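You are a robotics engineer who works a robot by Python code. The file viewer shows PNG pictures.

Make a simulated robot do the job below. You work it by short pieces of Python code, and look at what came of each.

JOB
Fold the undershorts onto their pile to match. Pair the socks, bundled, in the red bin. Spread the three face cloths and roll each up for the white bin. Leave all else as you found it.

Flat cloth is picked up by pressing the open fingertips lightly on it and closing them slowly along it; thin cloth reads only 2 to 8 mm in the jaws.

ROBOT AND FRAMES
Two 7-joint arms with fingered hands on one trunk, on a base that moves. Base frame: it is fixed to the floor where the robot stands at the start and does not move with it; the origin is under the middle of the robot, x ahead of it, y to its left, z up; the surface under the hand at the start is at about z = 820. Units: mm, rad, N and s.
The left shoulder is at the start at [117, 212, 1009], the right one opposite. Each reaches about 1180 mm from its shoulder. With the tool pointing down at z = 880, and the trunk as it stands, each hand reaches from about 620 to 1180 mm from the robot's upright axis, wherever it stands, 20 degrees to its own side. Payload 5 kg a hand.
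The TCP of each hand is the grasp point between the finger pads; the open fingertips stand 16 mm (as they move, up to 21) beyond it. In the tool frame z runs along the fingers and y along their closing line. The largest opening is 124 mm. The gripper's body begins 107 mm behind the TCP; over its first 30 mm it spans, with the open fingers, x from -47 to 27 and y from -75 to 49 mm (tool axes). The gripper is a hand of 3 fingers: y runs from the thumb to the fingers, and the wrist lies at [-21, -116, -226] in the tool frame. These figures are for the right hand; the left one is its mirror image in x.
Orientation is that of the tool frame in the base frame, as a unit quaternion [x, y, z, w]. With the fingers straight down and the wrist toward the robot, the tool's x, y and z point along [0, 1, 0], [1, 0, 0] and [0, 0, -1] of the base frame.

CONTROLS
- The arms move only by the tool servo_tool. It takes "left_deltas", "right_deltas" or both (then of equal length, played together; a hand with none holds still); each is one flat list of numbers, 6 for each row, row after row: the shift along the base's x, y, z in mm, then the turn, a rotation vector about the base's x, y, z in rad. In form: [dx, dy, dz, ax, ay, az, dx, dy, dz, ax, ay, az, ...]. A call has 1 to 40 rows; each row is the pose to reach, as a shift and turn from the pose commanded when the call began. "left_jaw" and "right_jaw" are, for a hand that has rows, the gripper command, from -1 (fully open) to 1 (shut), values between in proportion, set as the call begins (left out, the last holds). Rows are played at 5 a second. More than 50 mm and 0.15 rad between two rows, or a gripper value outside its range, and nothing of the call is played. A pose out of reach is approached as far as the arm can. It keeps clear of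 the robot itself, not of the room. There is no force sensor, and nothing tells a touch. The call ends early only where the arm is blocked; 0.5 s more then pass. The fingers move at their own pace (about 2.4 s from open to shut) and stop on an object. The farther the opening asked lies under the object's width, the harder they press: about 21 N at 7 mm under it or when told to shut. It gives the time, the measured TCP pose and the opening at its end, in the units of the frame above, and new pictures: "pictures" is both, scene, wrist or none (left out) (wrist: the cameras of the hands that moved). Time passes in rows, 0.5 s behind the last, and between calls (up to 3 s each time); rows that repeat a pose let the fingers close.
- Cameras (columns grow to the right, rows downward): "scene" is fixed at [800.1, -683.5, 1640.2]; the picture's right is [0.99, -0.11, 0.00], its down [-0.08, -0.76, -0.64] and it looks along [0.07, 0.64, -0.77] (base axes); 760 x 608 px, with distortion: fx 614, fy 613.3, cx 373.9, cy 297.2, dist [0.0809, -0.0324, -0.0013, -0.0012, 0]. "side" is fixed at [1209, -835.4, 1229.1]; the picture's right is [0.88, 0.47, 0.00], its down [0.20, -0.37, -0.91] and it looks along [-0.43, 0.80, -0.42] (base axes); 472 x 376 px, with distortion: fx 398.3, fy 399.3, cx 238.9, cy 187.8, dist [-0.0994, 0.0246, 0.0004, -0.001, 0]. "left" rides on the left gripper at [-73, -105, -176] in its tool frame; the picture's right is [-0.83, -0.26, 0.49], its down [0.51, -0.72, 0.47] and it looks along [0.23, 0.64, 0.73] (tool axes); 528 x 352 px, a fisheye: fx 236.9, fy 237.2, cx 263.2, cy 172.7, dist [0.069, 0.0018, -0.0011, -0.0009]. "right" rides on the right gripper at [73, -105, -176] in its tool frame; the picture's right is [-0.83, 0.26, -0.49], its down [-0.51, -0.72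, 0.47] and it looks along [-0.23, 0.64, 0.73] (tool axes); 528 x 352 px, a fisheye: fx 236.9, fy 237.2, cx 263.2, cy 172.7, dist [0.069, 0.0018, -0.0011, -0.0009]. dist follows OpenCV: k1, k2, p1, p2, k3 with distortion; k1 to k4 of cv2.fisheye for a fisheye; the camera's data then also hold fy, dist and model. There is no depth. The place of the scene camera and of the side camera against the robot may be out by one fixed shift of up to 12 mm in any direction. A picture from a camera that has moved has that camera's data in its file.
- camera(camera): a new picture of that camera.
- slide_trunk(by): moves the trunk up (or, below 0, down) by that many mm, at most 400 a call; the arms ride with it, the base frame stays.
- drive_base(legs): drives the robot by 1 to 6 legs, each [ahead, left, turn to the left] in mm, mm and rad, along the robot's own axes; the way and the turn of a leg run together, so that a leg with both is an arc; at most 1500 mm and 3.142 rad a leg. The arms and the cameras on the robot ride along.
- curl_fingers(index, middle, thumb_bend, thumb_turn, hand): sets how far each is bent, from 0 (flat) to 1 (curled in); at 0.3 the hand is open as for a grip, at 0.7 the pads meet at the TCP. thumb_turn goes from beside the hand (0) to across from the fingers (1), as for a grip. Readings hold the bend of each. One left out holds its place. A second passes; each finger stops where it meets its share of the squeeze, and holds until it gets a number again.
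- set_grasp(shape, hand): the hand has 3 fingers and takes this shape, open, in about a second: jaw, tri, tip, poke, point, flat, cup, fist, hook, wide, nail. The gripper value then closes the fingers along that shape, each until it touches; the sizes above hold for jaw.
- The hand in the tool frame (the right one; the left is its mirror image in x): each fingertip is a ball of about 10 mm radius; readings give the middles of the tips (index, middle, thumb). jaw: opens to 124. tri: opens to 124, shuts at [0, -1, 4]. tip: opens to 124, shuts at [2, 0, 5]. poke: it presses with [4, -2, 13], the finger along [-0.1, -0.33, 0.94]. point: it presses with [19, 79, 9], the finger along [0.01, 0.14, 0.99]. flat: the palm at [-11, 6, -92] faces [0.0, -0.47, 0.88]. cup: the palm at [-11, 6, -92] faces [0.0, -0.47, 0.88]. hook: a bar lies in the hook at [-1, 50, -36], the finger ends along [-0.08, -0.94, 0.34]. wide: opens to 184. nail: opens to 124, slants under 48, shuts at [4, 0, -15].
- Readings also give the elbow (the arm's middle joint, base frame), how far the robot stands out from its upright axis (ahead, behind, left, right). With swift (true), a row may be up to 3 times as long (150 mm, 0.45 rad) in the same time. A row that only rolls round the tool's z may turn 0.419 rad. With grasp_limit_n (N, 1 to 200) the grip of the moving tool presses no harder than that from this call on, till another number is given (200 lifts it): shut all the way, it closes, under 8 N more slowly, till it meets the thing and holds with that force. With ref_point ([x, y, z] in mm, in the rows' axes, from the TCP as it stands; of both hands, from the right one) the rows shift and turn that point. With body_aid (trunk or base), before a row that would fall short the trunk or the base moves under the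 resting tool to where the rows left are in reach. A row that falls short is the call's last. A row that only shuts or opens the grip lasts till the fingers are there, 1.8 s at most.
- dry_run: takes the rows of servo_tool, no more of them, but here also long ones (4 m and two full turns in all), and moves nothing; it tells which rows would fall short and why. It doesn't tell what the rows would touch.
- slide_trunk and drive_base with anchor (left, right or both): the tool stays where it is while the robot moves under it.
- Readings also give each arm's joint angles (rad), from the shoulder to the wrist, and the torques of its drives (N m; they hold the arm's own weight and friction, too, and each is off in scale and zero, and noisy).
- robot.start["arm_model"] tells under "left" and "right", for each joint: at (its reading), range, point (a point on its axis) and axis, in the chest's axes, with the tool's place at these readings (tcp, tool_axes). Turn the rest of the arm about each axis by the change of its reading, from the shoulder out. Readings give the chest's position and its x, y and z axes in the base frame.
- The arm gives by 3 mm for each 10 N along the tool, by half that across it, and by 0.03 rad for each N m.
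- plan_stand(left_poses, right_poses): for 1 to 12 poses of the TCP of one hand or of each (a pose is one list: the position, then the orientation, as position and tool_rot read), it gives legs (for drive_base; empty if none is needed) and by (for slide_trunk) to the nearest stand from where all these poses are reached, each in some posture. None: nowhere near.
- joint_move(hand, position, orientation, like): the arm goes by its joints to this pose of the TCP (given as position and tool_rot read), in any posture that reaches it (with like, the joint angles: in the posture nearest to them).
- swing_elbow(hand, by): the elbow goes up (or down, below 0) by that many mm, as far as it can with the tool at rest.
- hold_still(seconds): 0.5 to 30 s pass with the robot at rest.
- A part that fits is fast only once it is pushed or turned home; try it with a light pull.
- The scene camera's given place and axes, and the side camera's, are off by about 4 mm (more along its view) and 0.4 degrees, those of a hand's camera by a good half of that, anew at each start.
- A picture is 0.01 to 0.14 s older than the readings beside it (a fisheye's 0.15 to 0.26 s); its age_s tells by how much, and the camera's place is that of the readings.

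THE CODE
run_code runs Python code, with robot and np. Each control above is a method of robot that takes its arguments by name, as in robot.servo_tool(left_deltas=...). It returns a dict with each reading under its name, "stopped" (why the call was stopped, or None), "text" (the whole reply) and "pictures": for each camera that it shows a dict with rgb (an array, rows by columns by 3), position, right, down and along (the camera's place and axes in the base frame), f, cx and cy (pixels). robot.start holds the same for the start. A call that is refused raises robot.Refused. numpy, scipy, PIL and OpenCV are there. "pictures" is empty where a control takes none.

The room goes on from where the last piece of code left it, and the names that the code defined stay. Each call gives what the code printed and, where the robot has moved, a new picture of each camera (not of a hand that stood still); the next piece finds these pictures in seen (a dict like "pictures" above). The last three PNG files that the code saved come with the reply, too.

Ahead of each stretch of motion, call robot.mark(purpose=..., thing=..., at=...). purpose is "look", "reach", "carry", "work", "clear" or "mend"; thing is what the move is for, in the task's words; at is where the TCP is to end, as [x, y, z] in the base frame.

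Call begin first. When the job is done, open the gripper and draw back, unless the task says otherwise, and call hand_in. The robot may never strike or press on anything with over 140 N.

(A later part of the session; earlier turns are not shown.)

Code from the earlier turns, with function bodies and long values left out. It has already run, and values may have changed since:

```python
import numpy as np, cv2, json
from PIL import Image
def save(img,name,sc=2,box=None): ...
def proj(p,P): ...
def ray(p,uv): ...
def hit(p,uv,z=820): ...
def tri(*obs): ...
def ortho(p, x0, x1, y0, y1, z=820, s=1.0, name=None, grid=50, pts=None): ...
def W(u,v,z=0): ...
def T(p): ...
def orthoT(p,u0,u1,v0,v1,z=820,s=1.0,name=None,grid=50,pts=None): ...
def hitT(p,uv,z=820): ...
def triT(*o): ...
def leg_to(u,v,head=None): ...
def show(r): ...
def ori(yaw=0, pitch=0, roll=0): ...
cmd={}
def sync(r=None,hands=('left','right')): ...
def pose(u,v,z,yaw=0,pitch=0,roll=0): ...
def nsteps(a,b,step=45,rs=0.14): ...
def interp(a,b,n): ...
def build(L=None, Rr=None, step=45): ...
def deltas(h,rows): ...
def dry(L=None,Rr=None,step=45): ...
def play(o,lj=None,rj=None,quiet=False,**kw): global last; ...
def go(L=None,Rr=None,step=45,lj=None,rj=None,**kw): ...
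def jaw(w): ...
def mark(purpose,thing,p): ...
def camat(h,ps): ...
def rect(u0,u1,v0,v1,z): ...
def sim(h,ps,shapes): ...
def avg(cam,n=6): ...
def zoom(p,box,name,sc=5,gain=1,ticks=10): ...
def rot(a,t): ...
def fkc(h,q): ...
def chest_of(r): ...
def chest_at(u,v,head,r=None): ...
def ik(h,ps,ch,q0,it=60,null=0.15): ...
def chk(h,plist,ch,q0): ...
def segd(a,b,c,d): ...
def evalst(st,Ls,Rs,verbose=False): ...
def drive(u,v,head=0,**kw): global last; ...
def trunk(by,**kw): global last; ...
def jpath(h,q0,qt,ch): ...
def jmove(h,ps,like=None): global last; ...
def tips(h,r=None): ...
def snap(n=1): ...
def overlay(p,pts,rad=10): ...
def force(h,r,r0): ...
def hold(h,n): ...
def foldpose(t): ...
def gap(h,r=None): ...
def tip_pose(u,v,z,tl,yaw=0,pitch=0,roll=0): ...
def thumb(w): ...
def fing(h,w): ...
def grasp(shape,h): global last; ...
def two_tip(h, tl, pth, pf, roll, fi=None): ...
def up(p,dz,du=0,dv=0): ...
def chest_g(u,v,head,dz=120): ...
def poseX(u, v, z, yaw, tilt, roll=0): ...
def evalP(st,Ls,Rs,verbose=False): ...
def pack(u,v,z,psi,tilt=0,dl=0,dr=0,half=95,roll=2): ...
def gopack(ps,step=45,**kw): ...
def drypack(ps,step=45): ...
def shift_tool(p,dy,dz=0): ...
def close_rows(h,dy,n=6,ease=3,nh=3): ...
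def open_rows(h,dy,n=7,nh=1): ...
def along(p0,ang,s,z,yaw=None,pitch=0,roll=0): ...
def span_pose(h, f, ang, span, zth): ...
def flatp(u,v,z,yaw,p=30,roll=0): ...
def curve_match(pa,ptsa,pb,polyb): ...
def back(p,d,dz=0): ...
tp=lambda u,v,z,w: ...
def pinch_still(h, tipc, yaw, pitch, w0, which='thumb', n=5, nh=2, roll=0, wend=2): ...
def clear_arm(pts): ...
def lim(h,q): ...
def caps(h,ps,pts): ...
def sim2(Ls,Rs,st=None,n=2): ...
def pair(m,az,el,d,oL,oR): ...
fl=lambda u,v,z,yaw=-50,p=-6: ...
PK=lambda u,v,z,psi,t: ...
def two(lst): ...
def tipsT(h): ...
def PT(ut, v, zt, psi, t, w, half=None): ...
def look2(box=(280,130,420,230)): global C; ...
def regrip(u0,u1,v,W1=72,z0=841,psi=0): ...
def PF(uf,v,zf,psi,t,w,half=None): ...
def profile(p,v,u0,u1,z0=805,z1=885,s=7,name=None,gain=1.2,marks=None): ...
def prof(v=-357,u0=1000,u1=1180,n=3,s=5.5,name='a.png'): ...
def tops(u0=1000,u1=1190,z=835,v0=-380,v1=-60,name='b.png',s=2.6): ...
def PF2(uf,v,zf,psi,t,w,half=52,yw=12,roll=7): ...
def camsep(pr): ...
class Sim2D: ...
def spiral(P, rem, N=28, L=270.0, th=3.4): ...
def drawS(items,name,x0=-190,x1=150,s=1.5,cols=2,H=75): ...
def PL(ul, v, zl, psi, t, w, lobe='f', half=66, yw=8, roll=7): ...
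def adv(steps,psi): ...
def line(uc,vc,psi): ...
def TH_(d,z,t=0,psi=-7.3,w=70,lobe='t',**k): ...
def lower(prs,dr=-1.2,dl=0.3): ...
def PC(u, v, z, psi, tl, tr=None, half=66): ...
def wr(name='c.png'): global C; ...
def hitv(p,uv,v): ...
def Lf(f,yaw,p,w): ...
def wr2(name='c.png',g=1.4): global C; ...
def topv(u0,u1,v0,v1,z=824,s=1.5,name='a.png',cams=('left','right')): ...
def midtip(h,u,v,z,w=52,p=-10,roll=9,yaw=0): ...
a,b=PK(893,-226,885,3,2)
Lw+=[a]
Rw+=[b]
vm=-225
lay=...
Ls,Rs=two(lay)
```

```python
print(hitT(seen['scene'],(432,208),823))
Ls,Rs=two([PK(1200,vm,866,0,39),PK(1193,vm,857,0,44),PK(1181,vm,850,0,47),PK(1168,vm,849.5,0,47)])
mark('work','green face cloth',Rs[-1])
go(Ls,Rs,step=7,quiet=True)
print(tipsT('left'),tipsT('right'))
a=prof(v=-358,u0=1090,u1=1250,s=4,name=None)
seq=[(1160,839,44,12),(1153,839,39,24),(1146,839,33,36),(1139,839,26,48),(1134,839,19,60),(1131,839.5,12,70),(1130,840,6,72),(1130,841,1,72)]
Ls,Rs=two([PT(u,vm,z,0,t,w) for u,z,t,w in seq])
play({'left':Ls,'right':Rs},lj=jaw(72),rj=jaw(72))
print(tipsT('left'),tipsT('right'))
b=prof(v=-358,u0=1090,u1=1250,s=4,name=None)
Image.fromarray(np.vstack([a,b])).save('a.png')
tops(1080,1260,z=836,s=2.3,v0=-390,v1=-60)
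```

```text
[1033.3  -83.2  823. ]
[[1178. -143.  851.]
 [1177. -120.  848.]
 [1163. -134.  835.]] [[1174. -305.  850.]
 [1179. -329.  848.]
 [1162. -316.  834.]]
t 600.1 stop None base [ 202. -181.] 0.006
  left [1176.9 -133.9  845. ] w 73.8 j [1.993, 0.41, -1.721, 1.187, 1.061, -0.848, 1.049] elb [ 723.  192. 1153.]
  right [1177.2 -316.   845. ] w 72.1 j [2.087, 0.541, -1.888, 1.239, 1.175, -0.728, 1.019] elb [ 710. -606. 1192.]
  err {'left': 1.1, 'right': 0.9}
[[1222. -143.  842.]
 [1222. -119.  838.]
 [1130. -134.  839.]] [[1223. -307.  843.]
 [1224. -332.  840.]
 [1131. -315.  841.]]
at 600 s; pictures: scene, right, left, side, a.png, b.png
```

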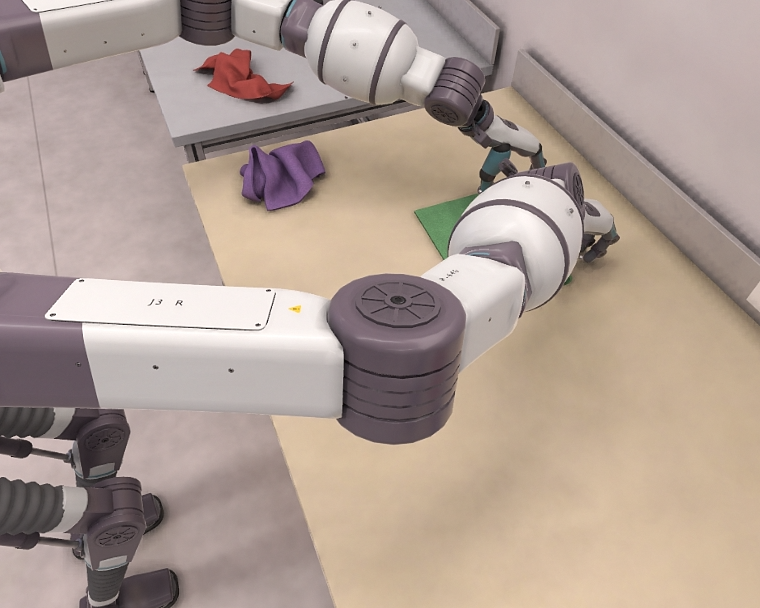

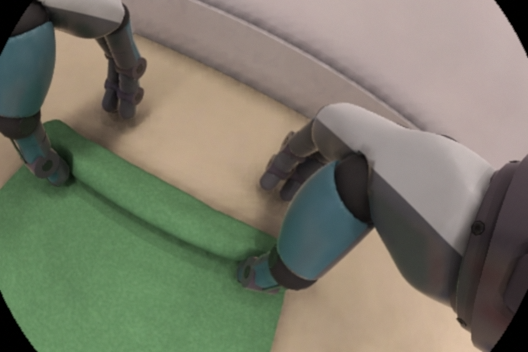

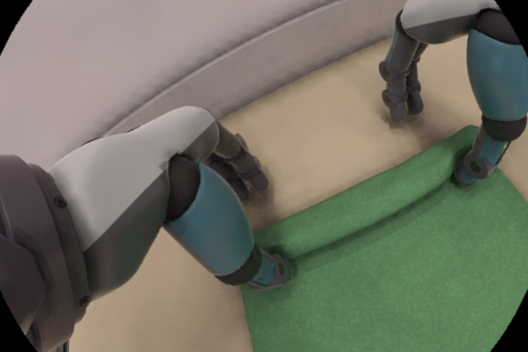

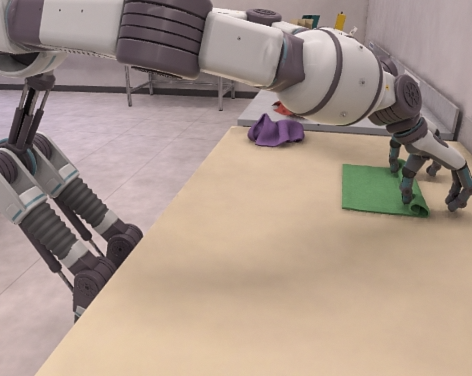

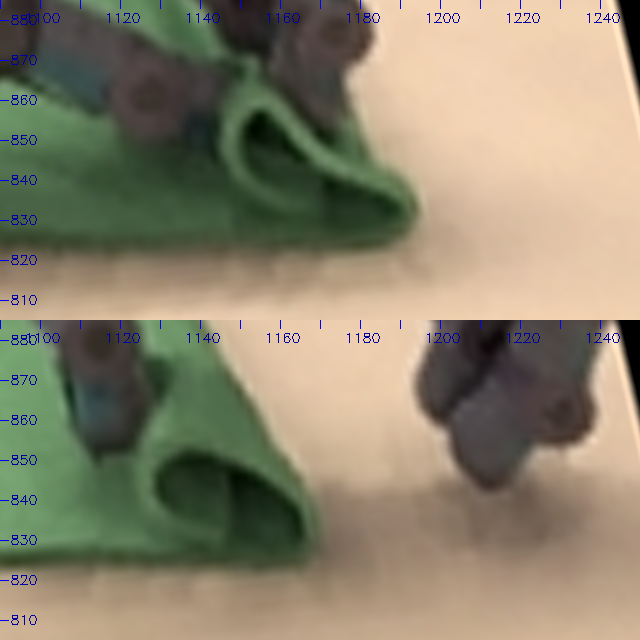

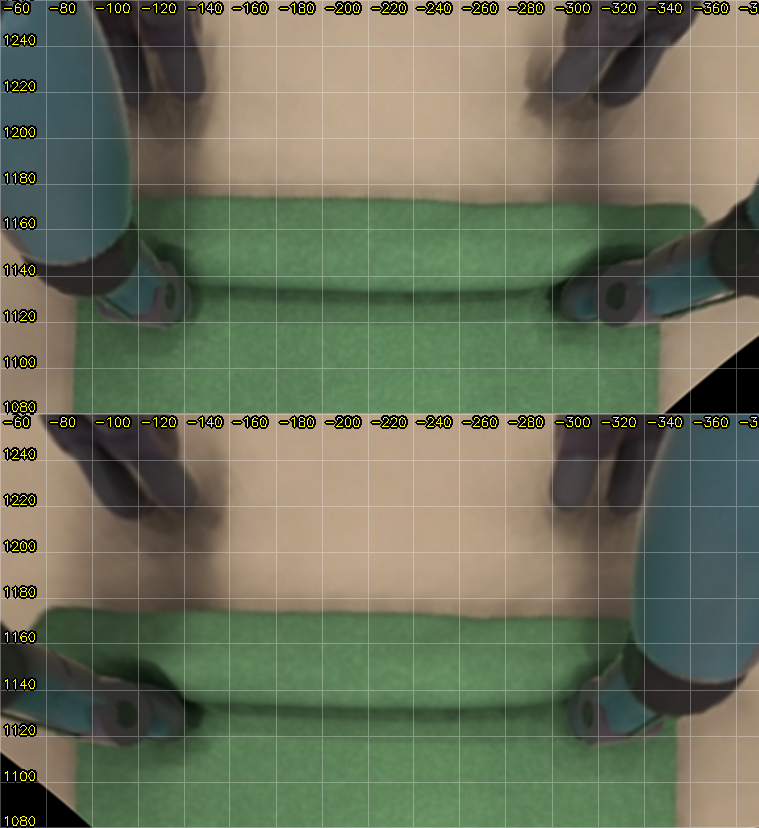

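```python
prof(v=-357,u0=980,u1=1260,s=4)
tops(u0=970,u1=1230,z=835,v0=-400,v1=-50,s=2.2)
wr()
for h in ('left','right'): print(h,T(cmd[h][0]).round(1),tipsT(h),gap(h))
```

```text
left [1177.4 -134.5  845.8] [[1222. -143.  842.]
 [1222. -119.  838.]
 [1130. -134.  839.]] [93.  93.7]
right [1177.4 -315.5  845.8] [[1223. -307.  843.]
 [1224. -332.  840.]
 [1131. -315.  841.]] [92.9 94.6]
at 600 s; pictures: a.png, b.png, c.png
```

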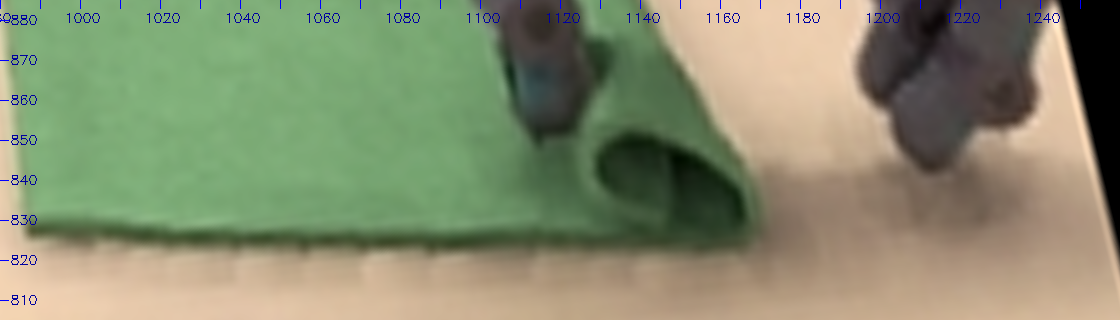

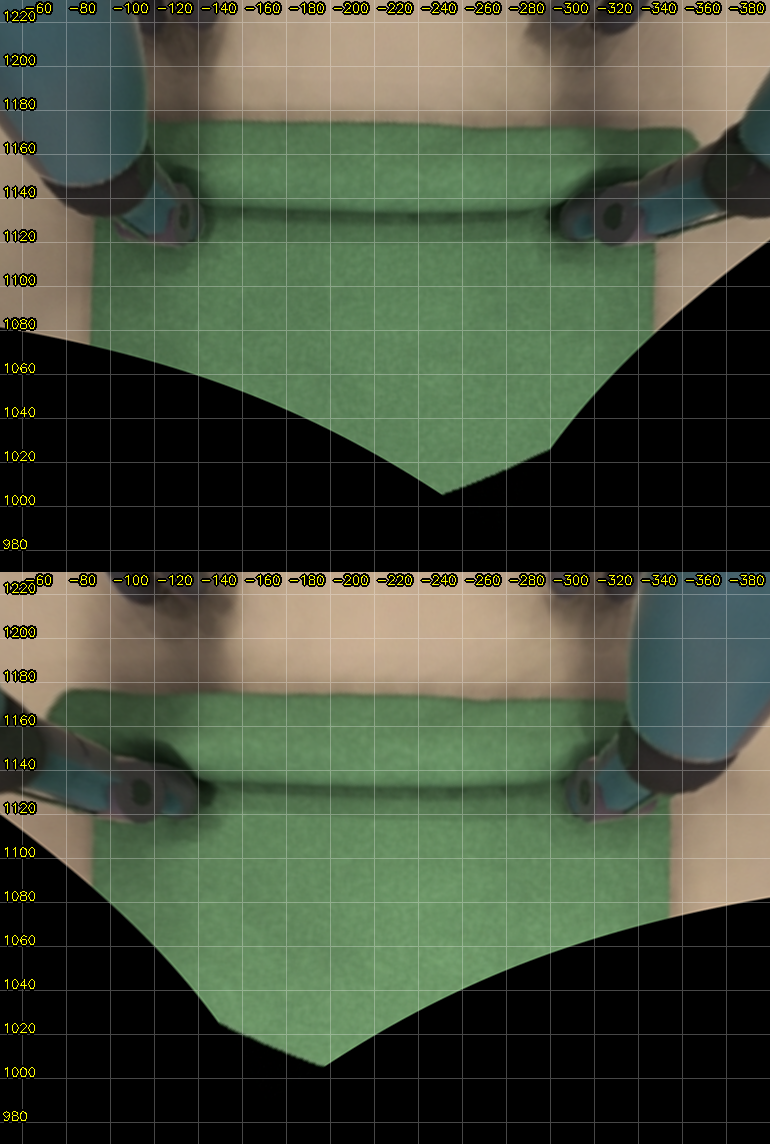

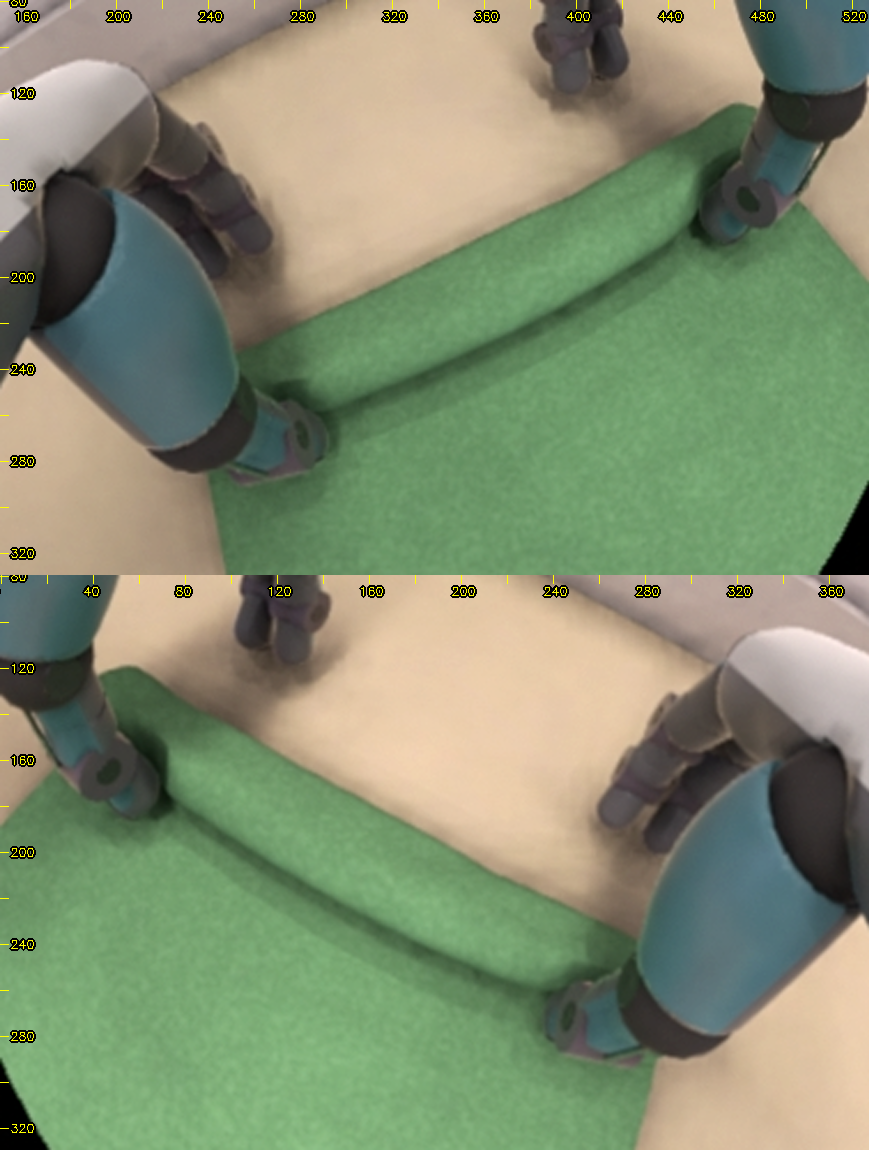

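```python
psi=-0.7; vm=-221; ln=line(1172,vm,psi)
seq=[PL(1118,-224,849,psi,1,62,lobe='t',half=88,yw=1),
     PL(1121,-224,868,psi,0,52,lobe='t',half=84,yw=2),
     PL(1140,-223,880,psi,-1,42,lobe='t',half=77,yw=4),
     PL(1166,-222,880,psi,-2,32,lobe='t',half=70,yw=7),
     PL(1186,-221,869,psi,-2,22,lobe='t',half=66,yw=8),
     TH_(17,852,-2,psi=psi,w=14),TH_(14,839,-2,psi=psi,w=14),TH_(8,838,-2,psi=psi,w=14)]
seq=seq[:5]+lower(seq[5:])
sim2(*two(seq))
```

```text
L e0 lim0.84 elb[ 709.  205. 1103.] clr188 | R e0 lim1.00 elb[ 688. -628. 1118.] clr192 | self 34 dist 176
L e0 lim0.83 elb[ 708.  200. 1090.] clr192 | R e0 lim0.98 elb[ 686. -623. 1098.] clr195 | self 29 dist 168
L e0 lim0.78 elb[ 715.  181. 1089.] clr197 | R e0 lim0.93 elb[ 695. -603. 1091.] clr199 | self 23 dist 154
L e0 lim0.72 elb[ 723.  153. 1089.] clr197 | R e0 lim0.87 elb[ 707. -575. 1088.] clr196 | self 20 dist 140
L e0 lim0.68 elb[ 727.  133. 1085.] clr191 | R e0 lim0.82 elb[ 714. -554. 1081.] clr189 | self 16 dist 132
L e0 lim0.67 elb[ 725.  131. 1075.] clr178 | R e0 lim0.82 elb[ 711. -552. 1069.] clr174 | self 16 dist 132
L e0 lim0.68 elb[ 722.  132. 1067.] clr167 | R e0 lim0.82 elb[ 708. -552. 1060.] clr163 | self 16 dist 132
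L e0 lim0.69 elb[ 720.  138. 1063.] clr165 | R e0 lim0.83 elb[ 705. -557. 1056.] clr161 | self 16 dist 132
at 600 s; pictures: none, as the robot has not moved
```

```python
mark('work','green face cloth',seq[-1][1])
Ls,Rs=two(seq)
play({'left':Ls,'right':Rs},jaw(14),jaw(14))
prof(v=-357,u0=980,u1=1260,s=4)
wr2()
for h in ('left','right'): print(h,T(cmd[h][0]).round(1),tipsT(h),gap(h))
```

```text
t 602.3 stop None base [ 202. -181.] 0.006
  left [1199.8 -152.6  841. ] w 12.5 j [1.974, 0.321, -1.677, 0.986, 1.285, -0.815, 0.686] elb [ 734.  152. 1143.]
  right [1197.6 -287.3  838.3] w 14.8 j [2.058, 0.449, -1.855, 1.063, 1.415, -0.717, 0.688] elb [ 728. -565. 1181.]
  err {'left': 2.8, 'right': 1.8}
left [1199.3 -155.3  841.6] [[1215. -165.  836.]
 [1218. -141.  834.]
 [1182. -150.  838.]] [36.2 38. ]
right [1197.7 -287.3  840.1] [[1208. -277.  836.]
 [1213. -301.  832.]
 [1186. -288.  838.]] [24.8 30.6]
at 602 s; pictures: scene, right, left, side, a.png, c.png
```

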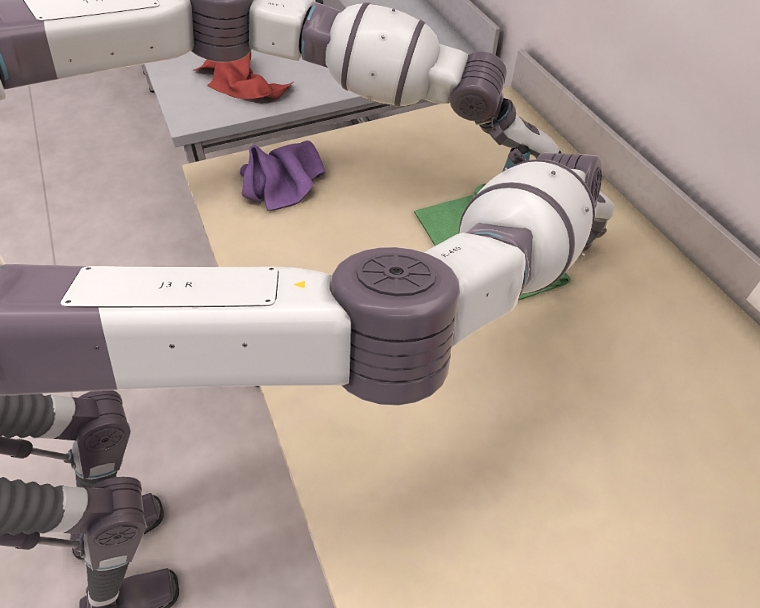

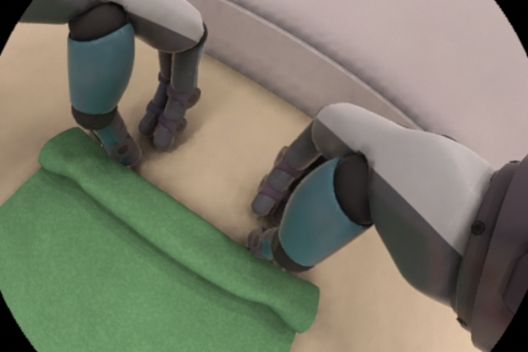

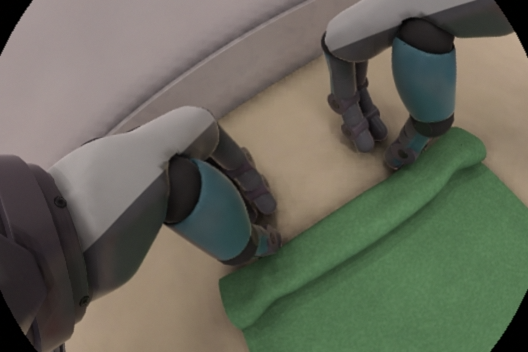

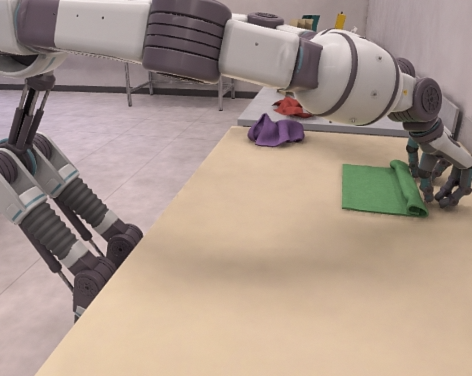

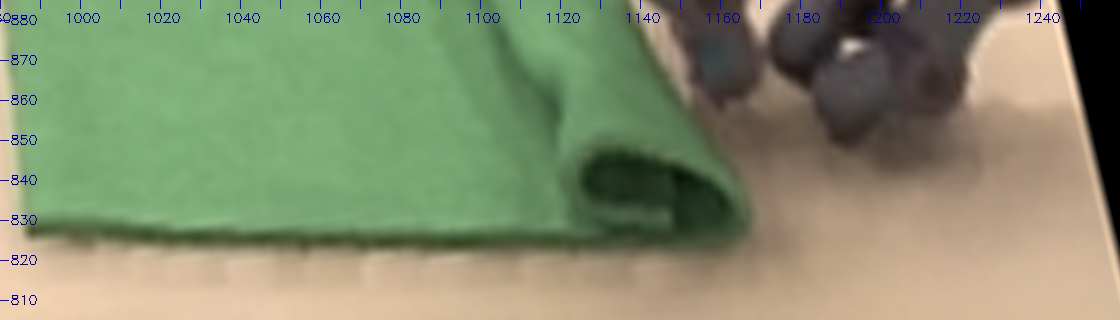

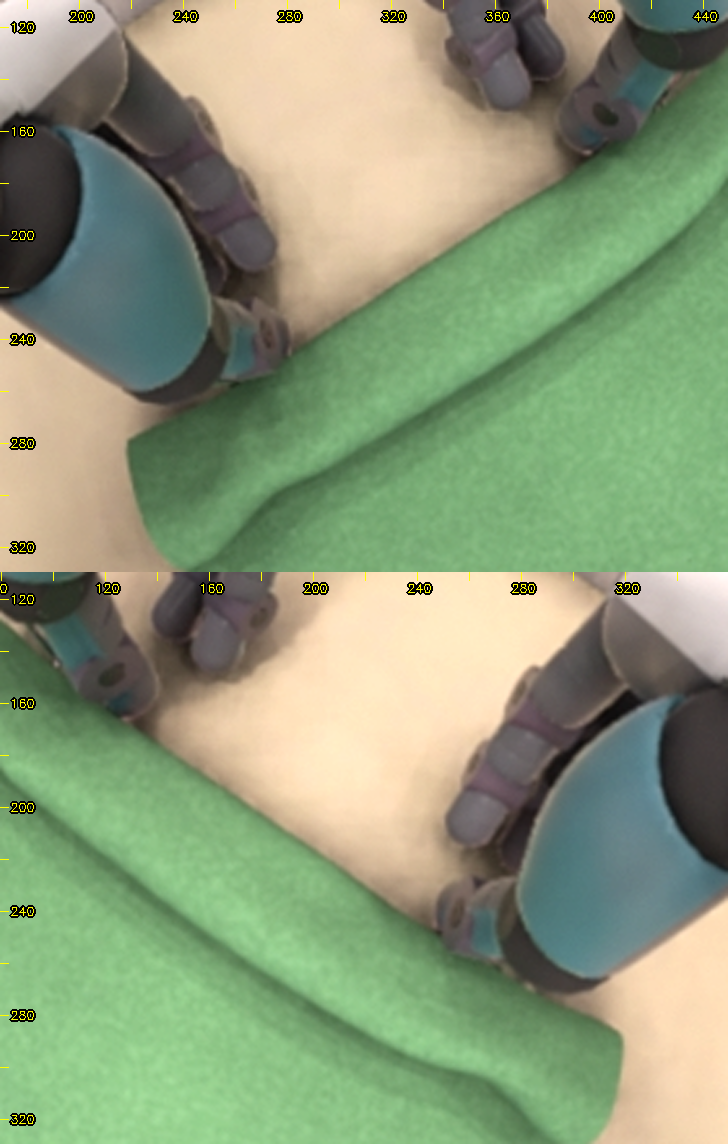

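```python
ln=line(1170,vm,psi)
st1=lower([TH_(d,z,-2,psi=psi,w=14) for d,z in [(2,839),(-7,844),(-20,848.5),(-34,850.5),(-49,851.5),(-64,852)]])
mark('work','green face cloth',st1[-1][1])
Ls,Rs=two(st1)
play({'left':Ls,'right':Rs})
prof(v=-357,u0=960,u1=1220,s=4)
wr2()
for h in ('left','right'): print(h,T(cmd[h][0]).round(1),tipsT(h),gap(h))
```

```text
t 604.0 stop None base [ 202. -181.] 0.006
  left [1126.3 -151.7  855.1] w 12.5 j [2.016, 0.464, -1.723, 1.323, 1.148, -0.862, 0.935] elb [ 715.  215. 1168.]
  right [1123.8 -286.6  852.6] w 14.7 j [2.122, 0.581, -1.904, 1.382, 1.241, -0.749, 0.946] elb [ 701. -626. 1210.]
  err {'left': 2.9, 'right': 1.5}
left [1125.3 -154.4  855.6] [[1141. -164.  850.]
 [1145. -140.  848.]
 [1108. -149.  852.]] [36.2 38. ]
right [1123.7 -286.4  854.1] [[1139. -276.  849.]
 [1143. -299.  845.]
 [1106. -289.  850.]] [34.9 38.2]
at 604 s; pictures: scene, right, left, side, a.png, c.png
```

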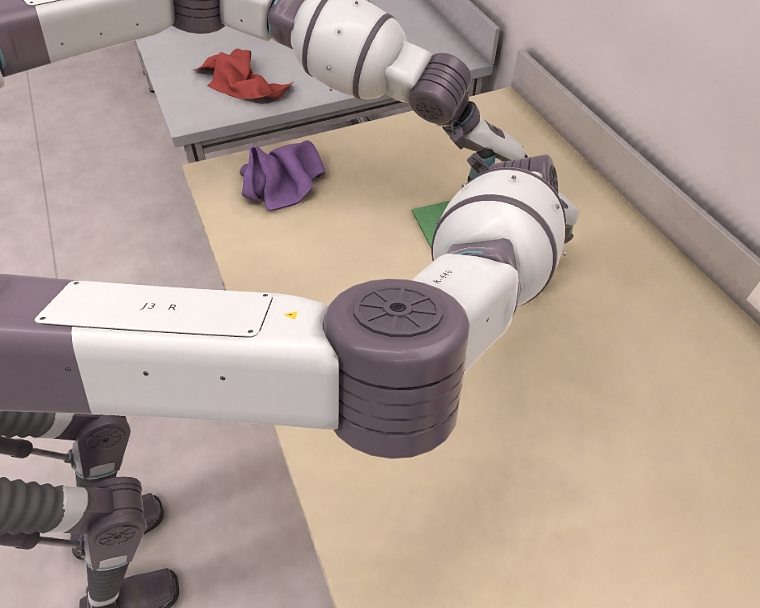

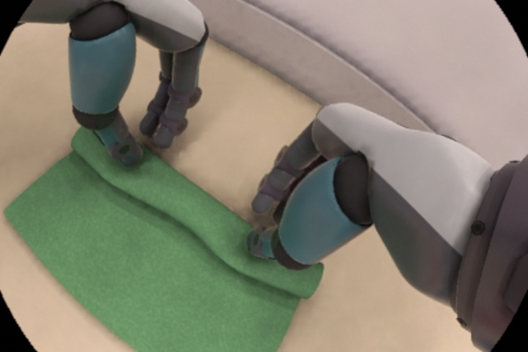

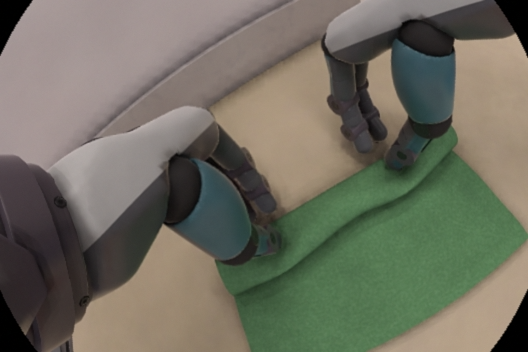

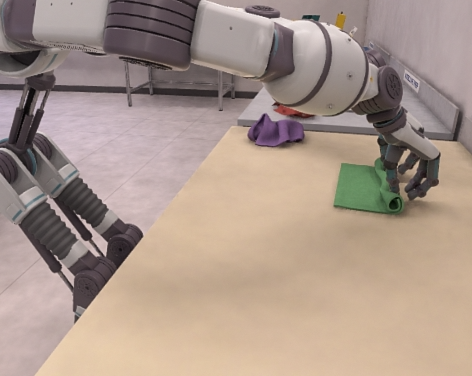

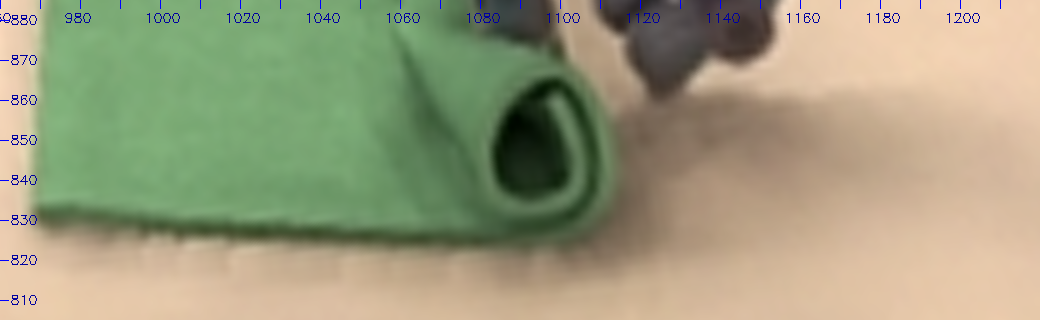

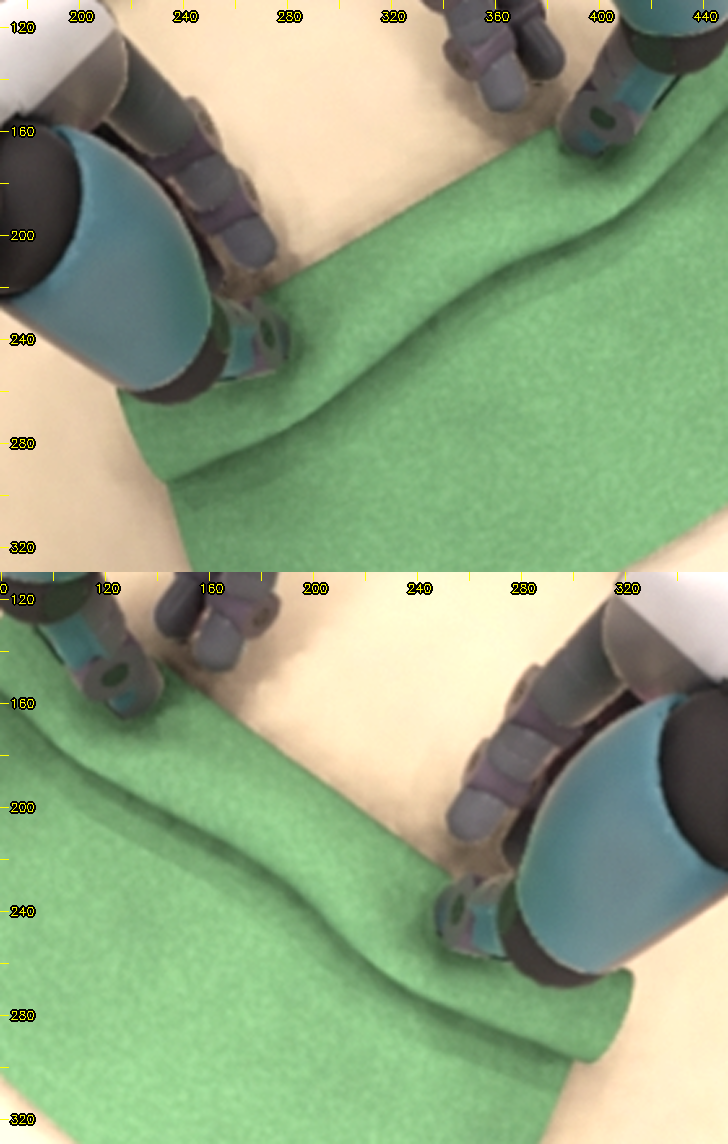

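```python
st1=lower([TH_(d,z,-2,psi=psi,w=14) for d,z in [(-79,853),(-94,854.5),(-109,856),(-122,857)]])
mark('work','green face cloth',st1[-1][1])
Ls,Rs=two(st1)
play({'left':Ls,'right':Rs})
prof(v=-352,u0=920,u1=1180,s=4)
tops(u0=920,u1=1160,z=835,v0=-400,v1=-50,s=2.2)
wr2()
for h in ('left','right'): print(h,T(cmd[h][0]).round(1),tipsT(h),gap(h))
```

```text
t 605.4 stop None base [ 202. -181.] 0.006
  left [1068.3 -152.   860.3] w 12.5 j [2.035, 0.548, -1.74, 1.536, 1.058, -0.913, 1.084] elb [ 697.  254. 1176.]
  right [1066.5 -285.5  858.2] w 14.7 j [2.157, 0.667, -1.923, 1.588, 1.126, -0.792, 1.101] elb [ 677. -661. 1216.]
  err {'left': 2.1, 'right': 1.3}
left [1067.3 -153.7  860.6] [[1083. -164.  855.]
 [1087. -141.  853.]
 [1050. -149.  857.]] [36.2 38. ]
right [1065.7 -285.7  859.1] [[1081. -275.  855.]
 [1085. -298.  850.]
 [1049. -288.  856.]] [34.9 38.2]
at 606 s; pictures: scene, right, left, side, a.png, b.png, c.png
```

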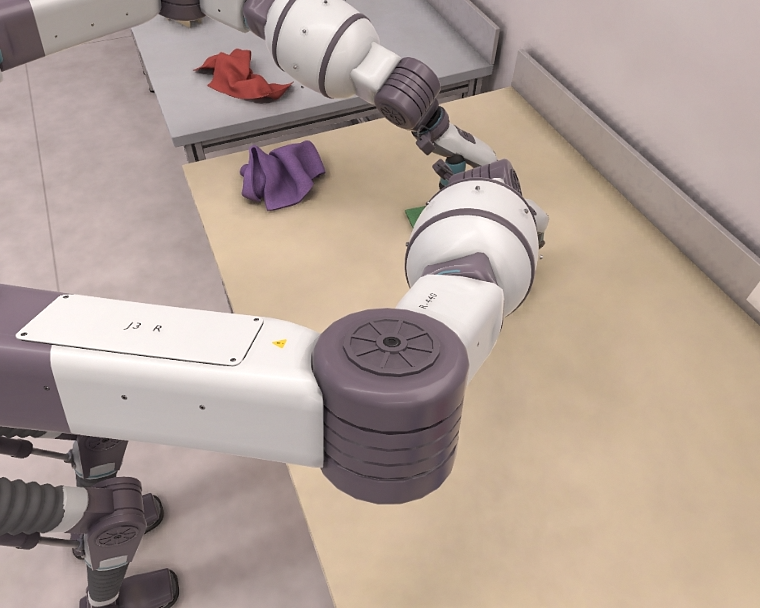

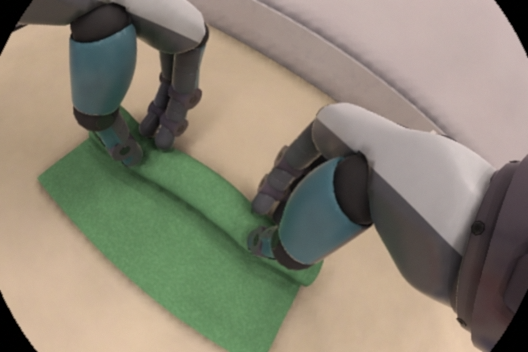

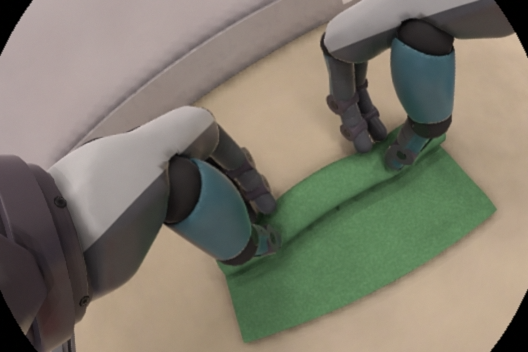

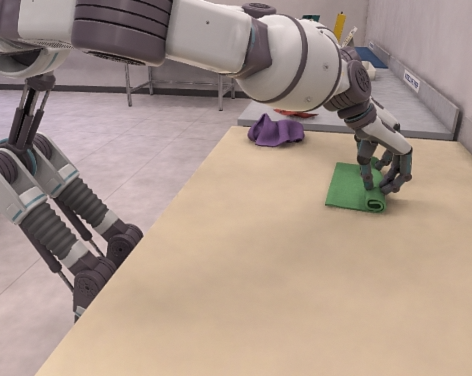

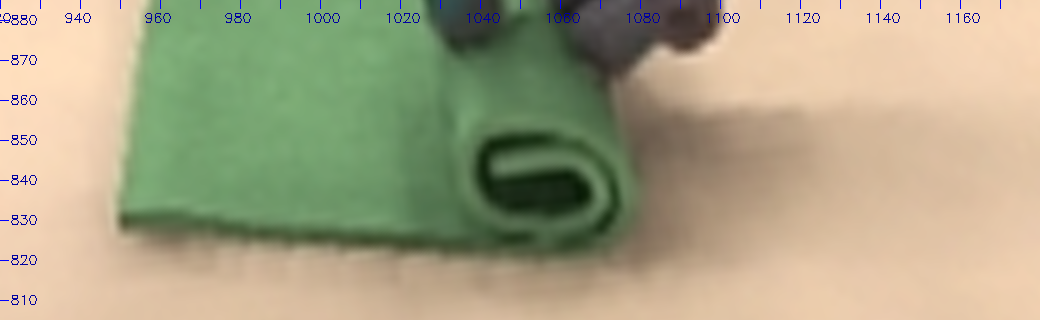

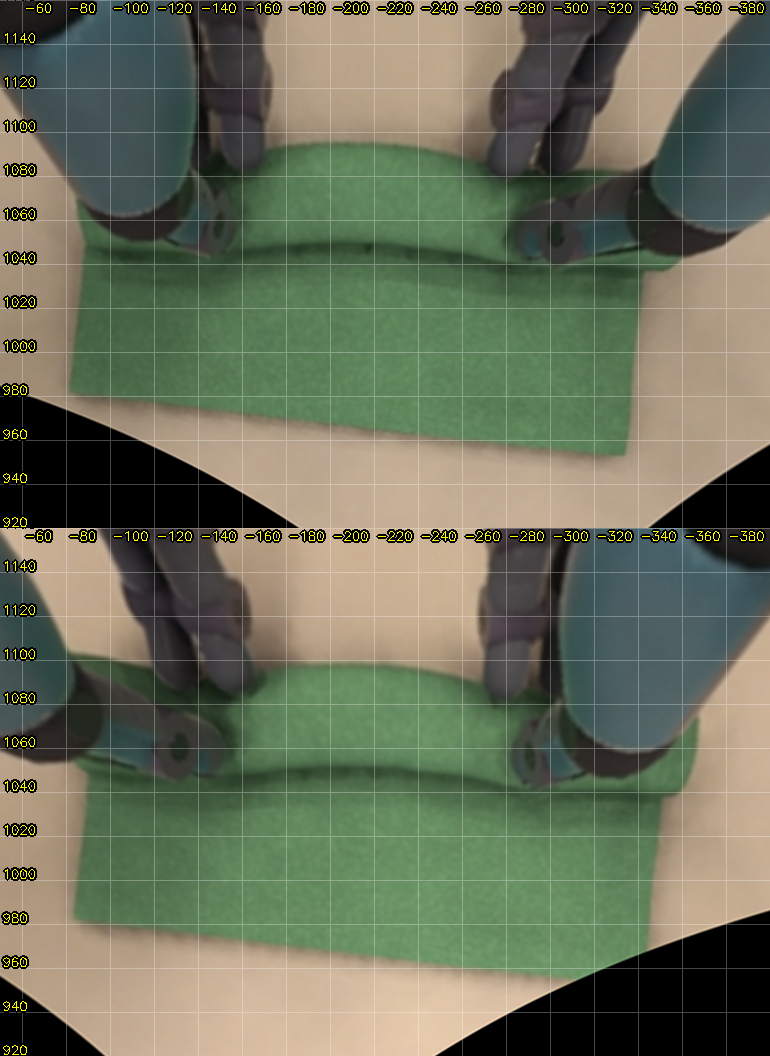

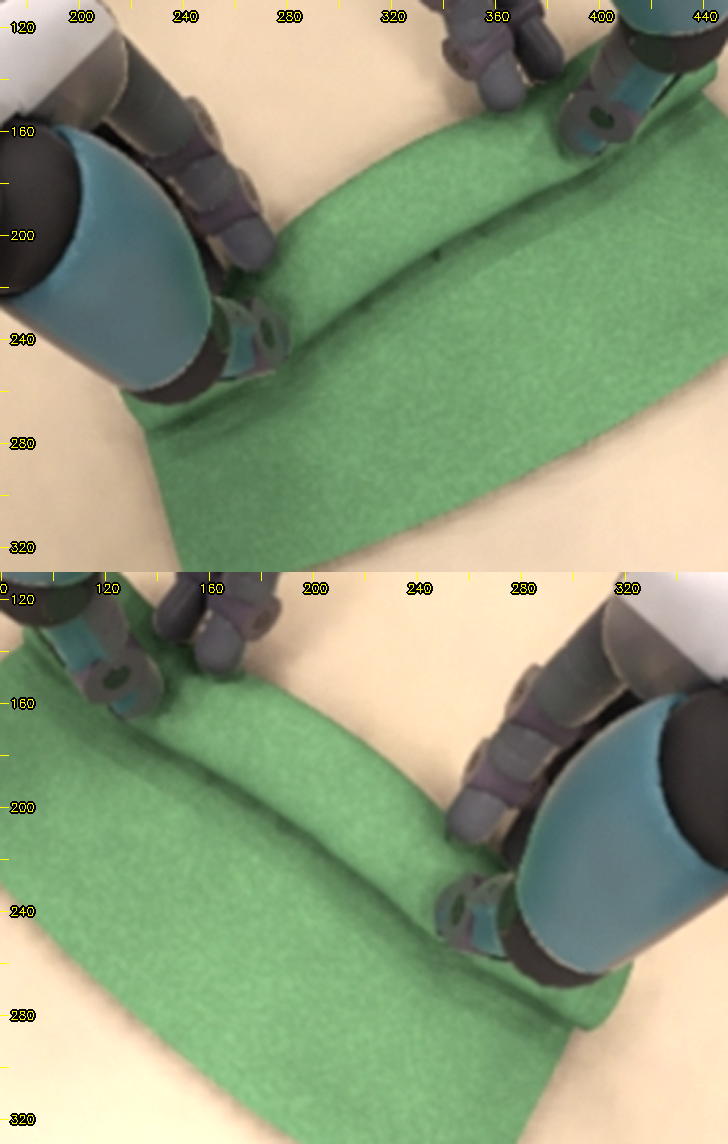

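```python
o=adv([((11,13),(0.3,1.0)),((22,26),(0.8,2.0)),((33,39),(1.2,2.6))],-4)
mark('work','green face cloth',o['right'][-1])
play(o)
prof(v=-350,u0=900,u1=1160,s=4)
tops(u0=910,u1=1130,z=835,v0=-400,v1=-50,s=2.2)
wr2()
for h in ('left','right'): print(h,T(cmd[h][0]).round(1),tipsT(h),gap(h))
```

```text
t 607.4 stop None base [ 202. -181.] 0.006
  left [1034.8 -149.9  862.2] w 12.5 j [2.032, 0.593, -1.733, 1.642, 1.011, -0.949, 1.148] elb [ 689.  273. 1173.]
  right [1028.3 -281.5  861. ] w 14.7 j [2.169, 0.712, -1.93, 1.709, 1.059, -0.829, 1.19] elb [ 667. -677. 1221.]
  err {'left': 1.7, 'right': 2.2}
left [1034.4 -151.4  861.8] [[1050. -162.  857.]
 [1054. -139.  855.]
 [1017. -147.  859.]] [36.2 38. ]
right [1026.8 -283.   861.7] [[1043. -271.  857.]
 [1047. -294.  853.]
 [1011. -284.  859.]] [34.9 38.2]
at 607 s; pictures: scene, right, left, side, a.png, b.png, c.png
```

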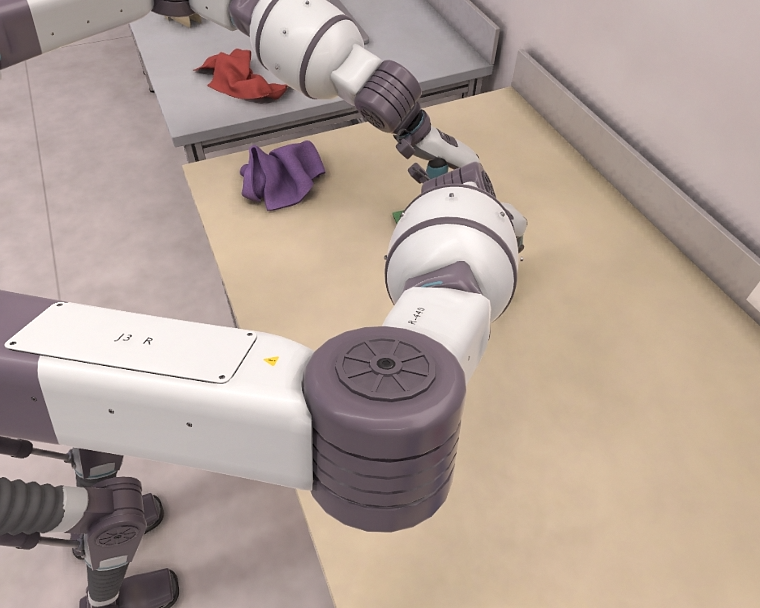

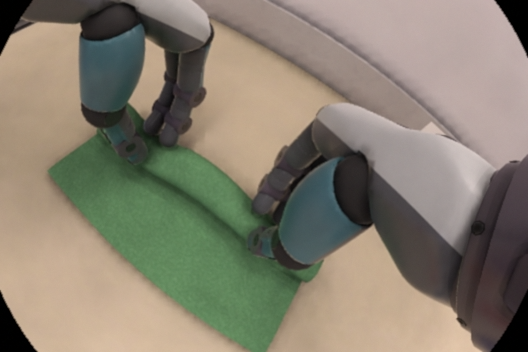

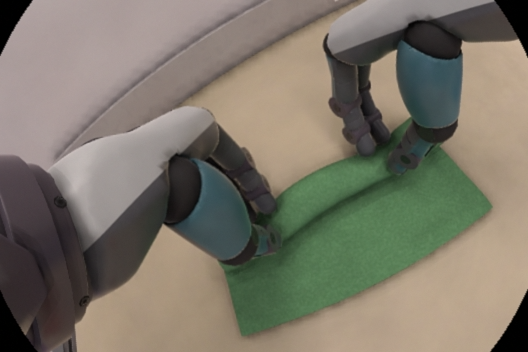

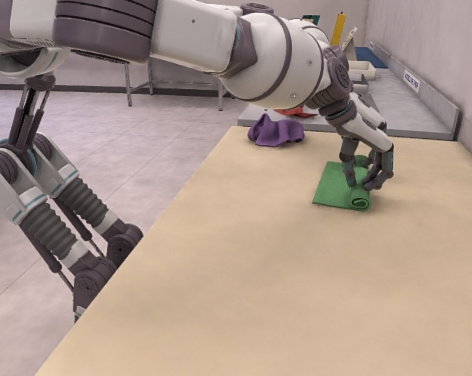

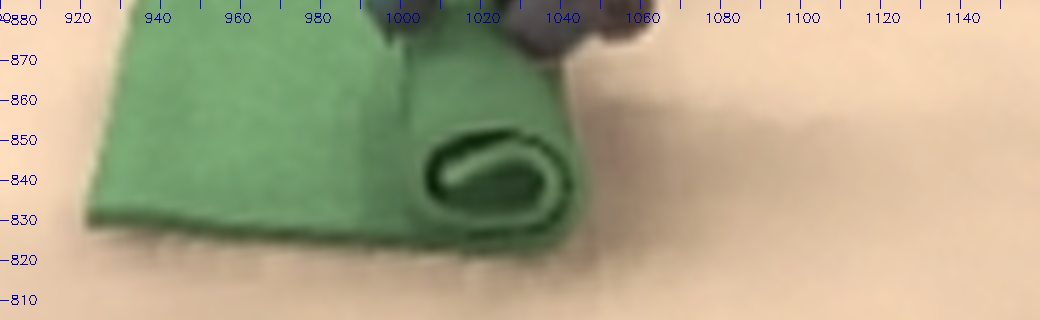

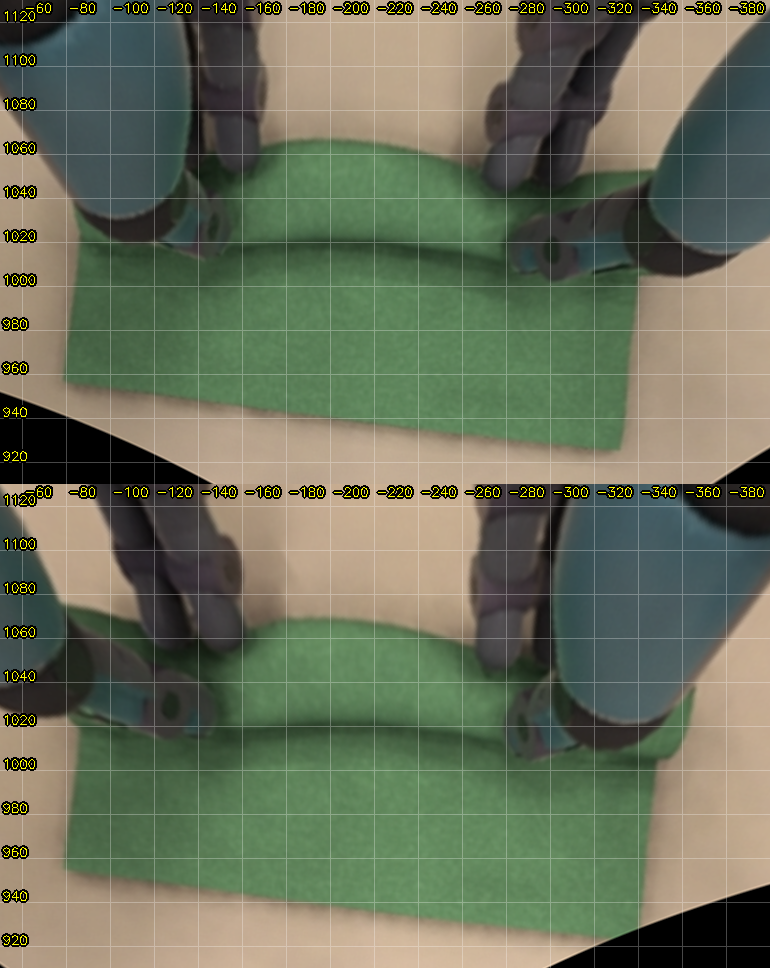

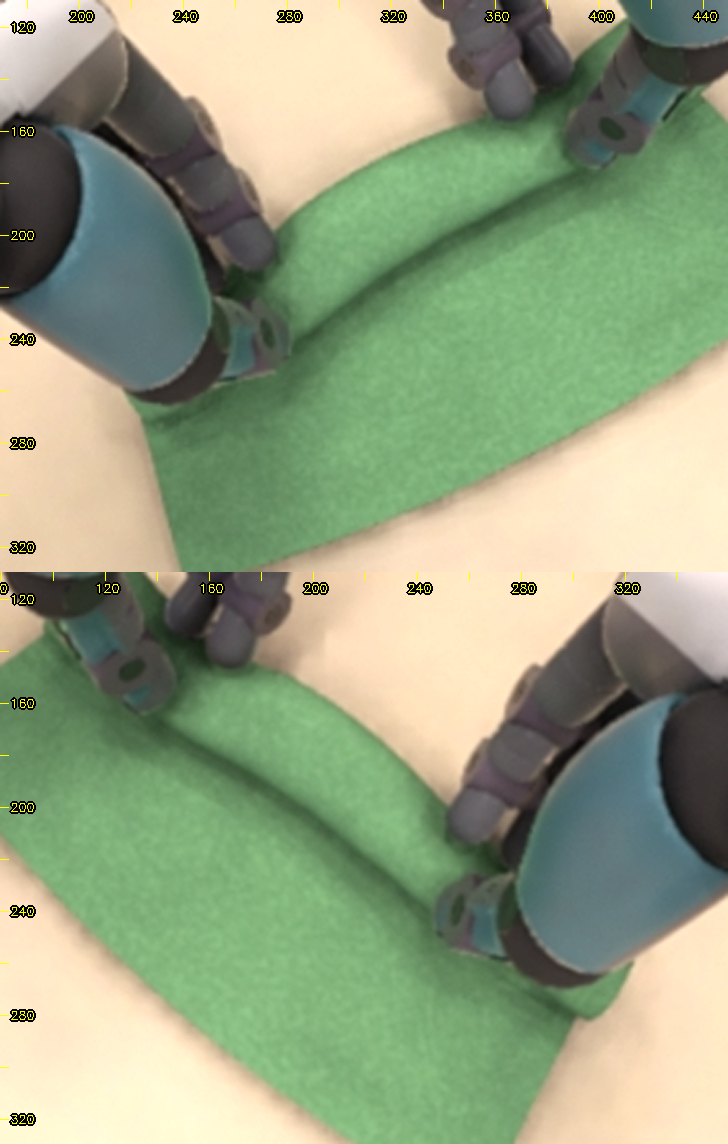

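```python
def FL(u,z,t,psi_,w=14,u0=1048.5,v0=-216,sl=0.105,**k): return PL(u,v0+sl*(u0-u),z,psi_,t,w,lobe='f',**k)
st=[FL(1046,857,-9,-3.2),FL(1039,857.5,-15,-3.6),FL(1027,857.5,-16,-4),FL(1015,857.5,-16,-4.5)]
sim2(*two(st))
mark('work','green face cloth',st[-1][1])
Ls,Rs=two(st)
play({'left':Ls,'right':Rs})
prof(v=-348,u0=880,u1=1140,s=4)
tops(u0=880,u1=1100,z=835,v0=-400,v1=-50,s=2.2)
wr2()
for h in ('left','right'): print(h,T(cmd[h][0]).round(1),tipsT(h),gap(h))
```

```text
L e0 lim0.89 elb[ 686.  263. 1119.] clr209 | R e0 lim0.87 elb[ 662. -676. 1134.] clr216 | self 16 dist 132
L e0 lim0.79 elb[ 690.  250. 1107.] clr208 | R e0 lim0.80 elb[ 666. -665. 1114.] clr211 | self 16 dist 132
L e0 lim0.77 elb[ 687.  254. 1103.] clr206 | R e0 lim0.76 elb[ 662. -668. 1108.] clr209 | self 16 dist 132
L e0 lim0.77 elb[ 683.  261. 1102.] clr206 | R e0 lim0.75 elb[ 658. -674. 1107.] clr208 | self 16 dist 132
t 609.4 stop None base [ 202. -181.] 0.006
  left [1006.5 -144.4  867. ] w 12.5 j [2.056, 0.574, -1.724, 1.553, 1.367, -1.038, 0.888] elb [ 693.  264. 1187.]
  right [ 994.9 -276.7  867. ] w 14.7 j [2.18, 0.682, -1.904, 1.651, 1.372, -0.962, 1.079] elb [ 674. -667. 1228.]
  err {'left': 1.9, 'right': 0.5}
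left [1005.  -145.5  867. ] [[1019. -157.  858.]
 [1024. -134.  855.]
 [ 988. -140.  868.]] [36.2 38. ]
right [ 994.7 -277.1  867. ] [[1009. -267.  860.]
 [1010. -290.  855.]
 [ 977. -278.  869.]] [34.9 38.2]
at 609 s; pictures: scene, right, left, side, a.png, b.png, c.png
```

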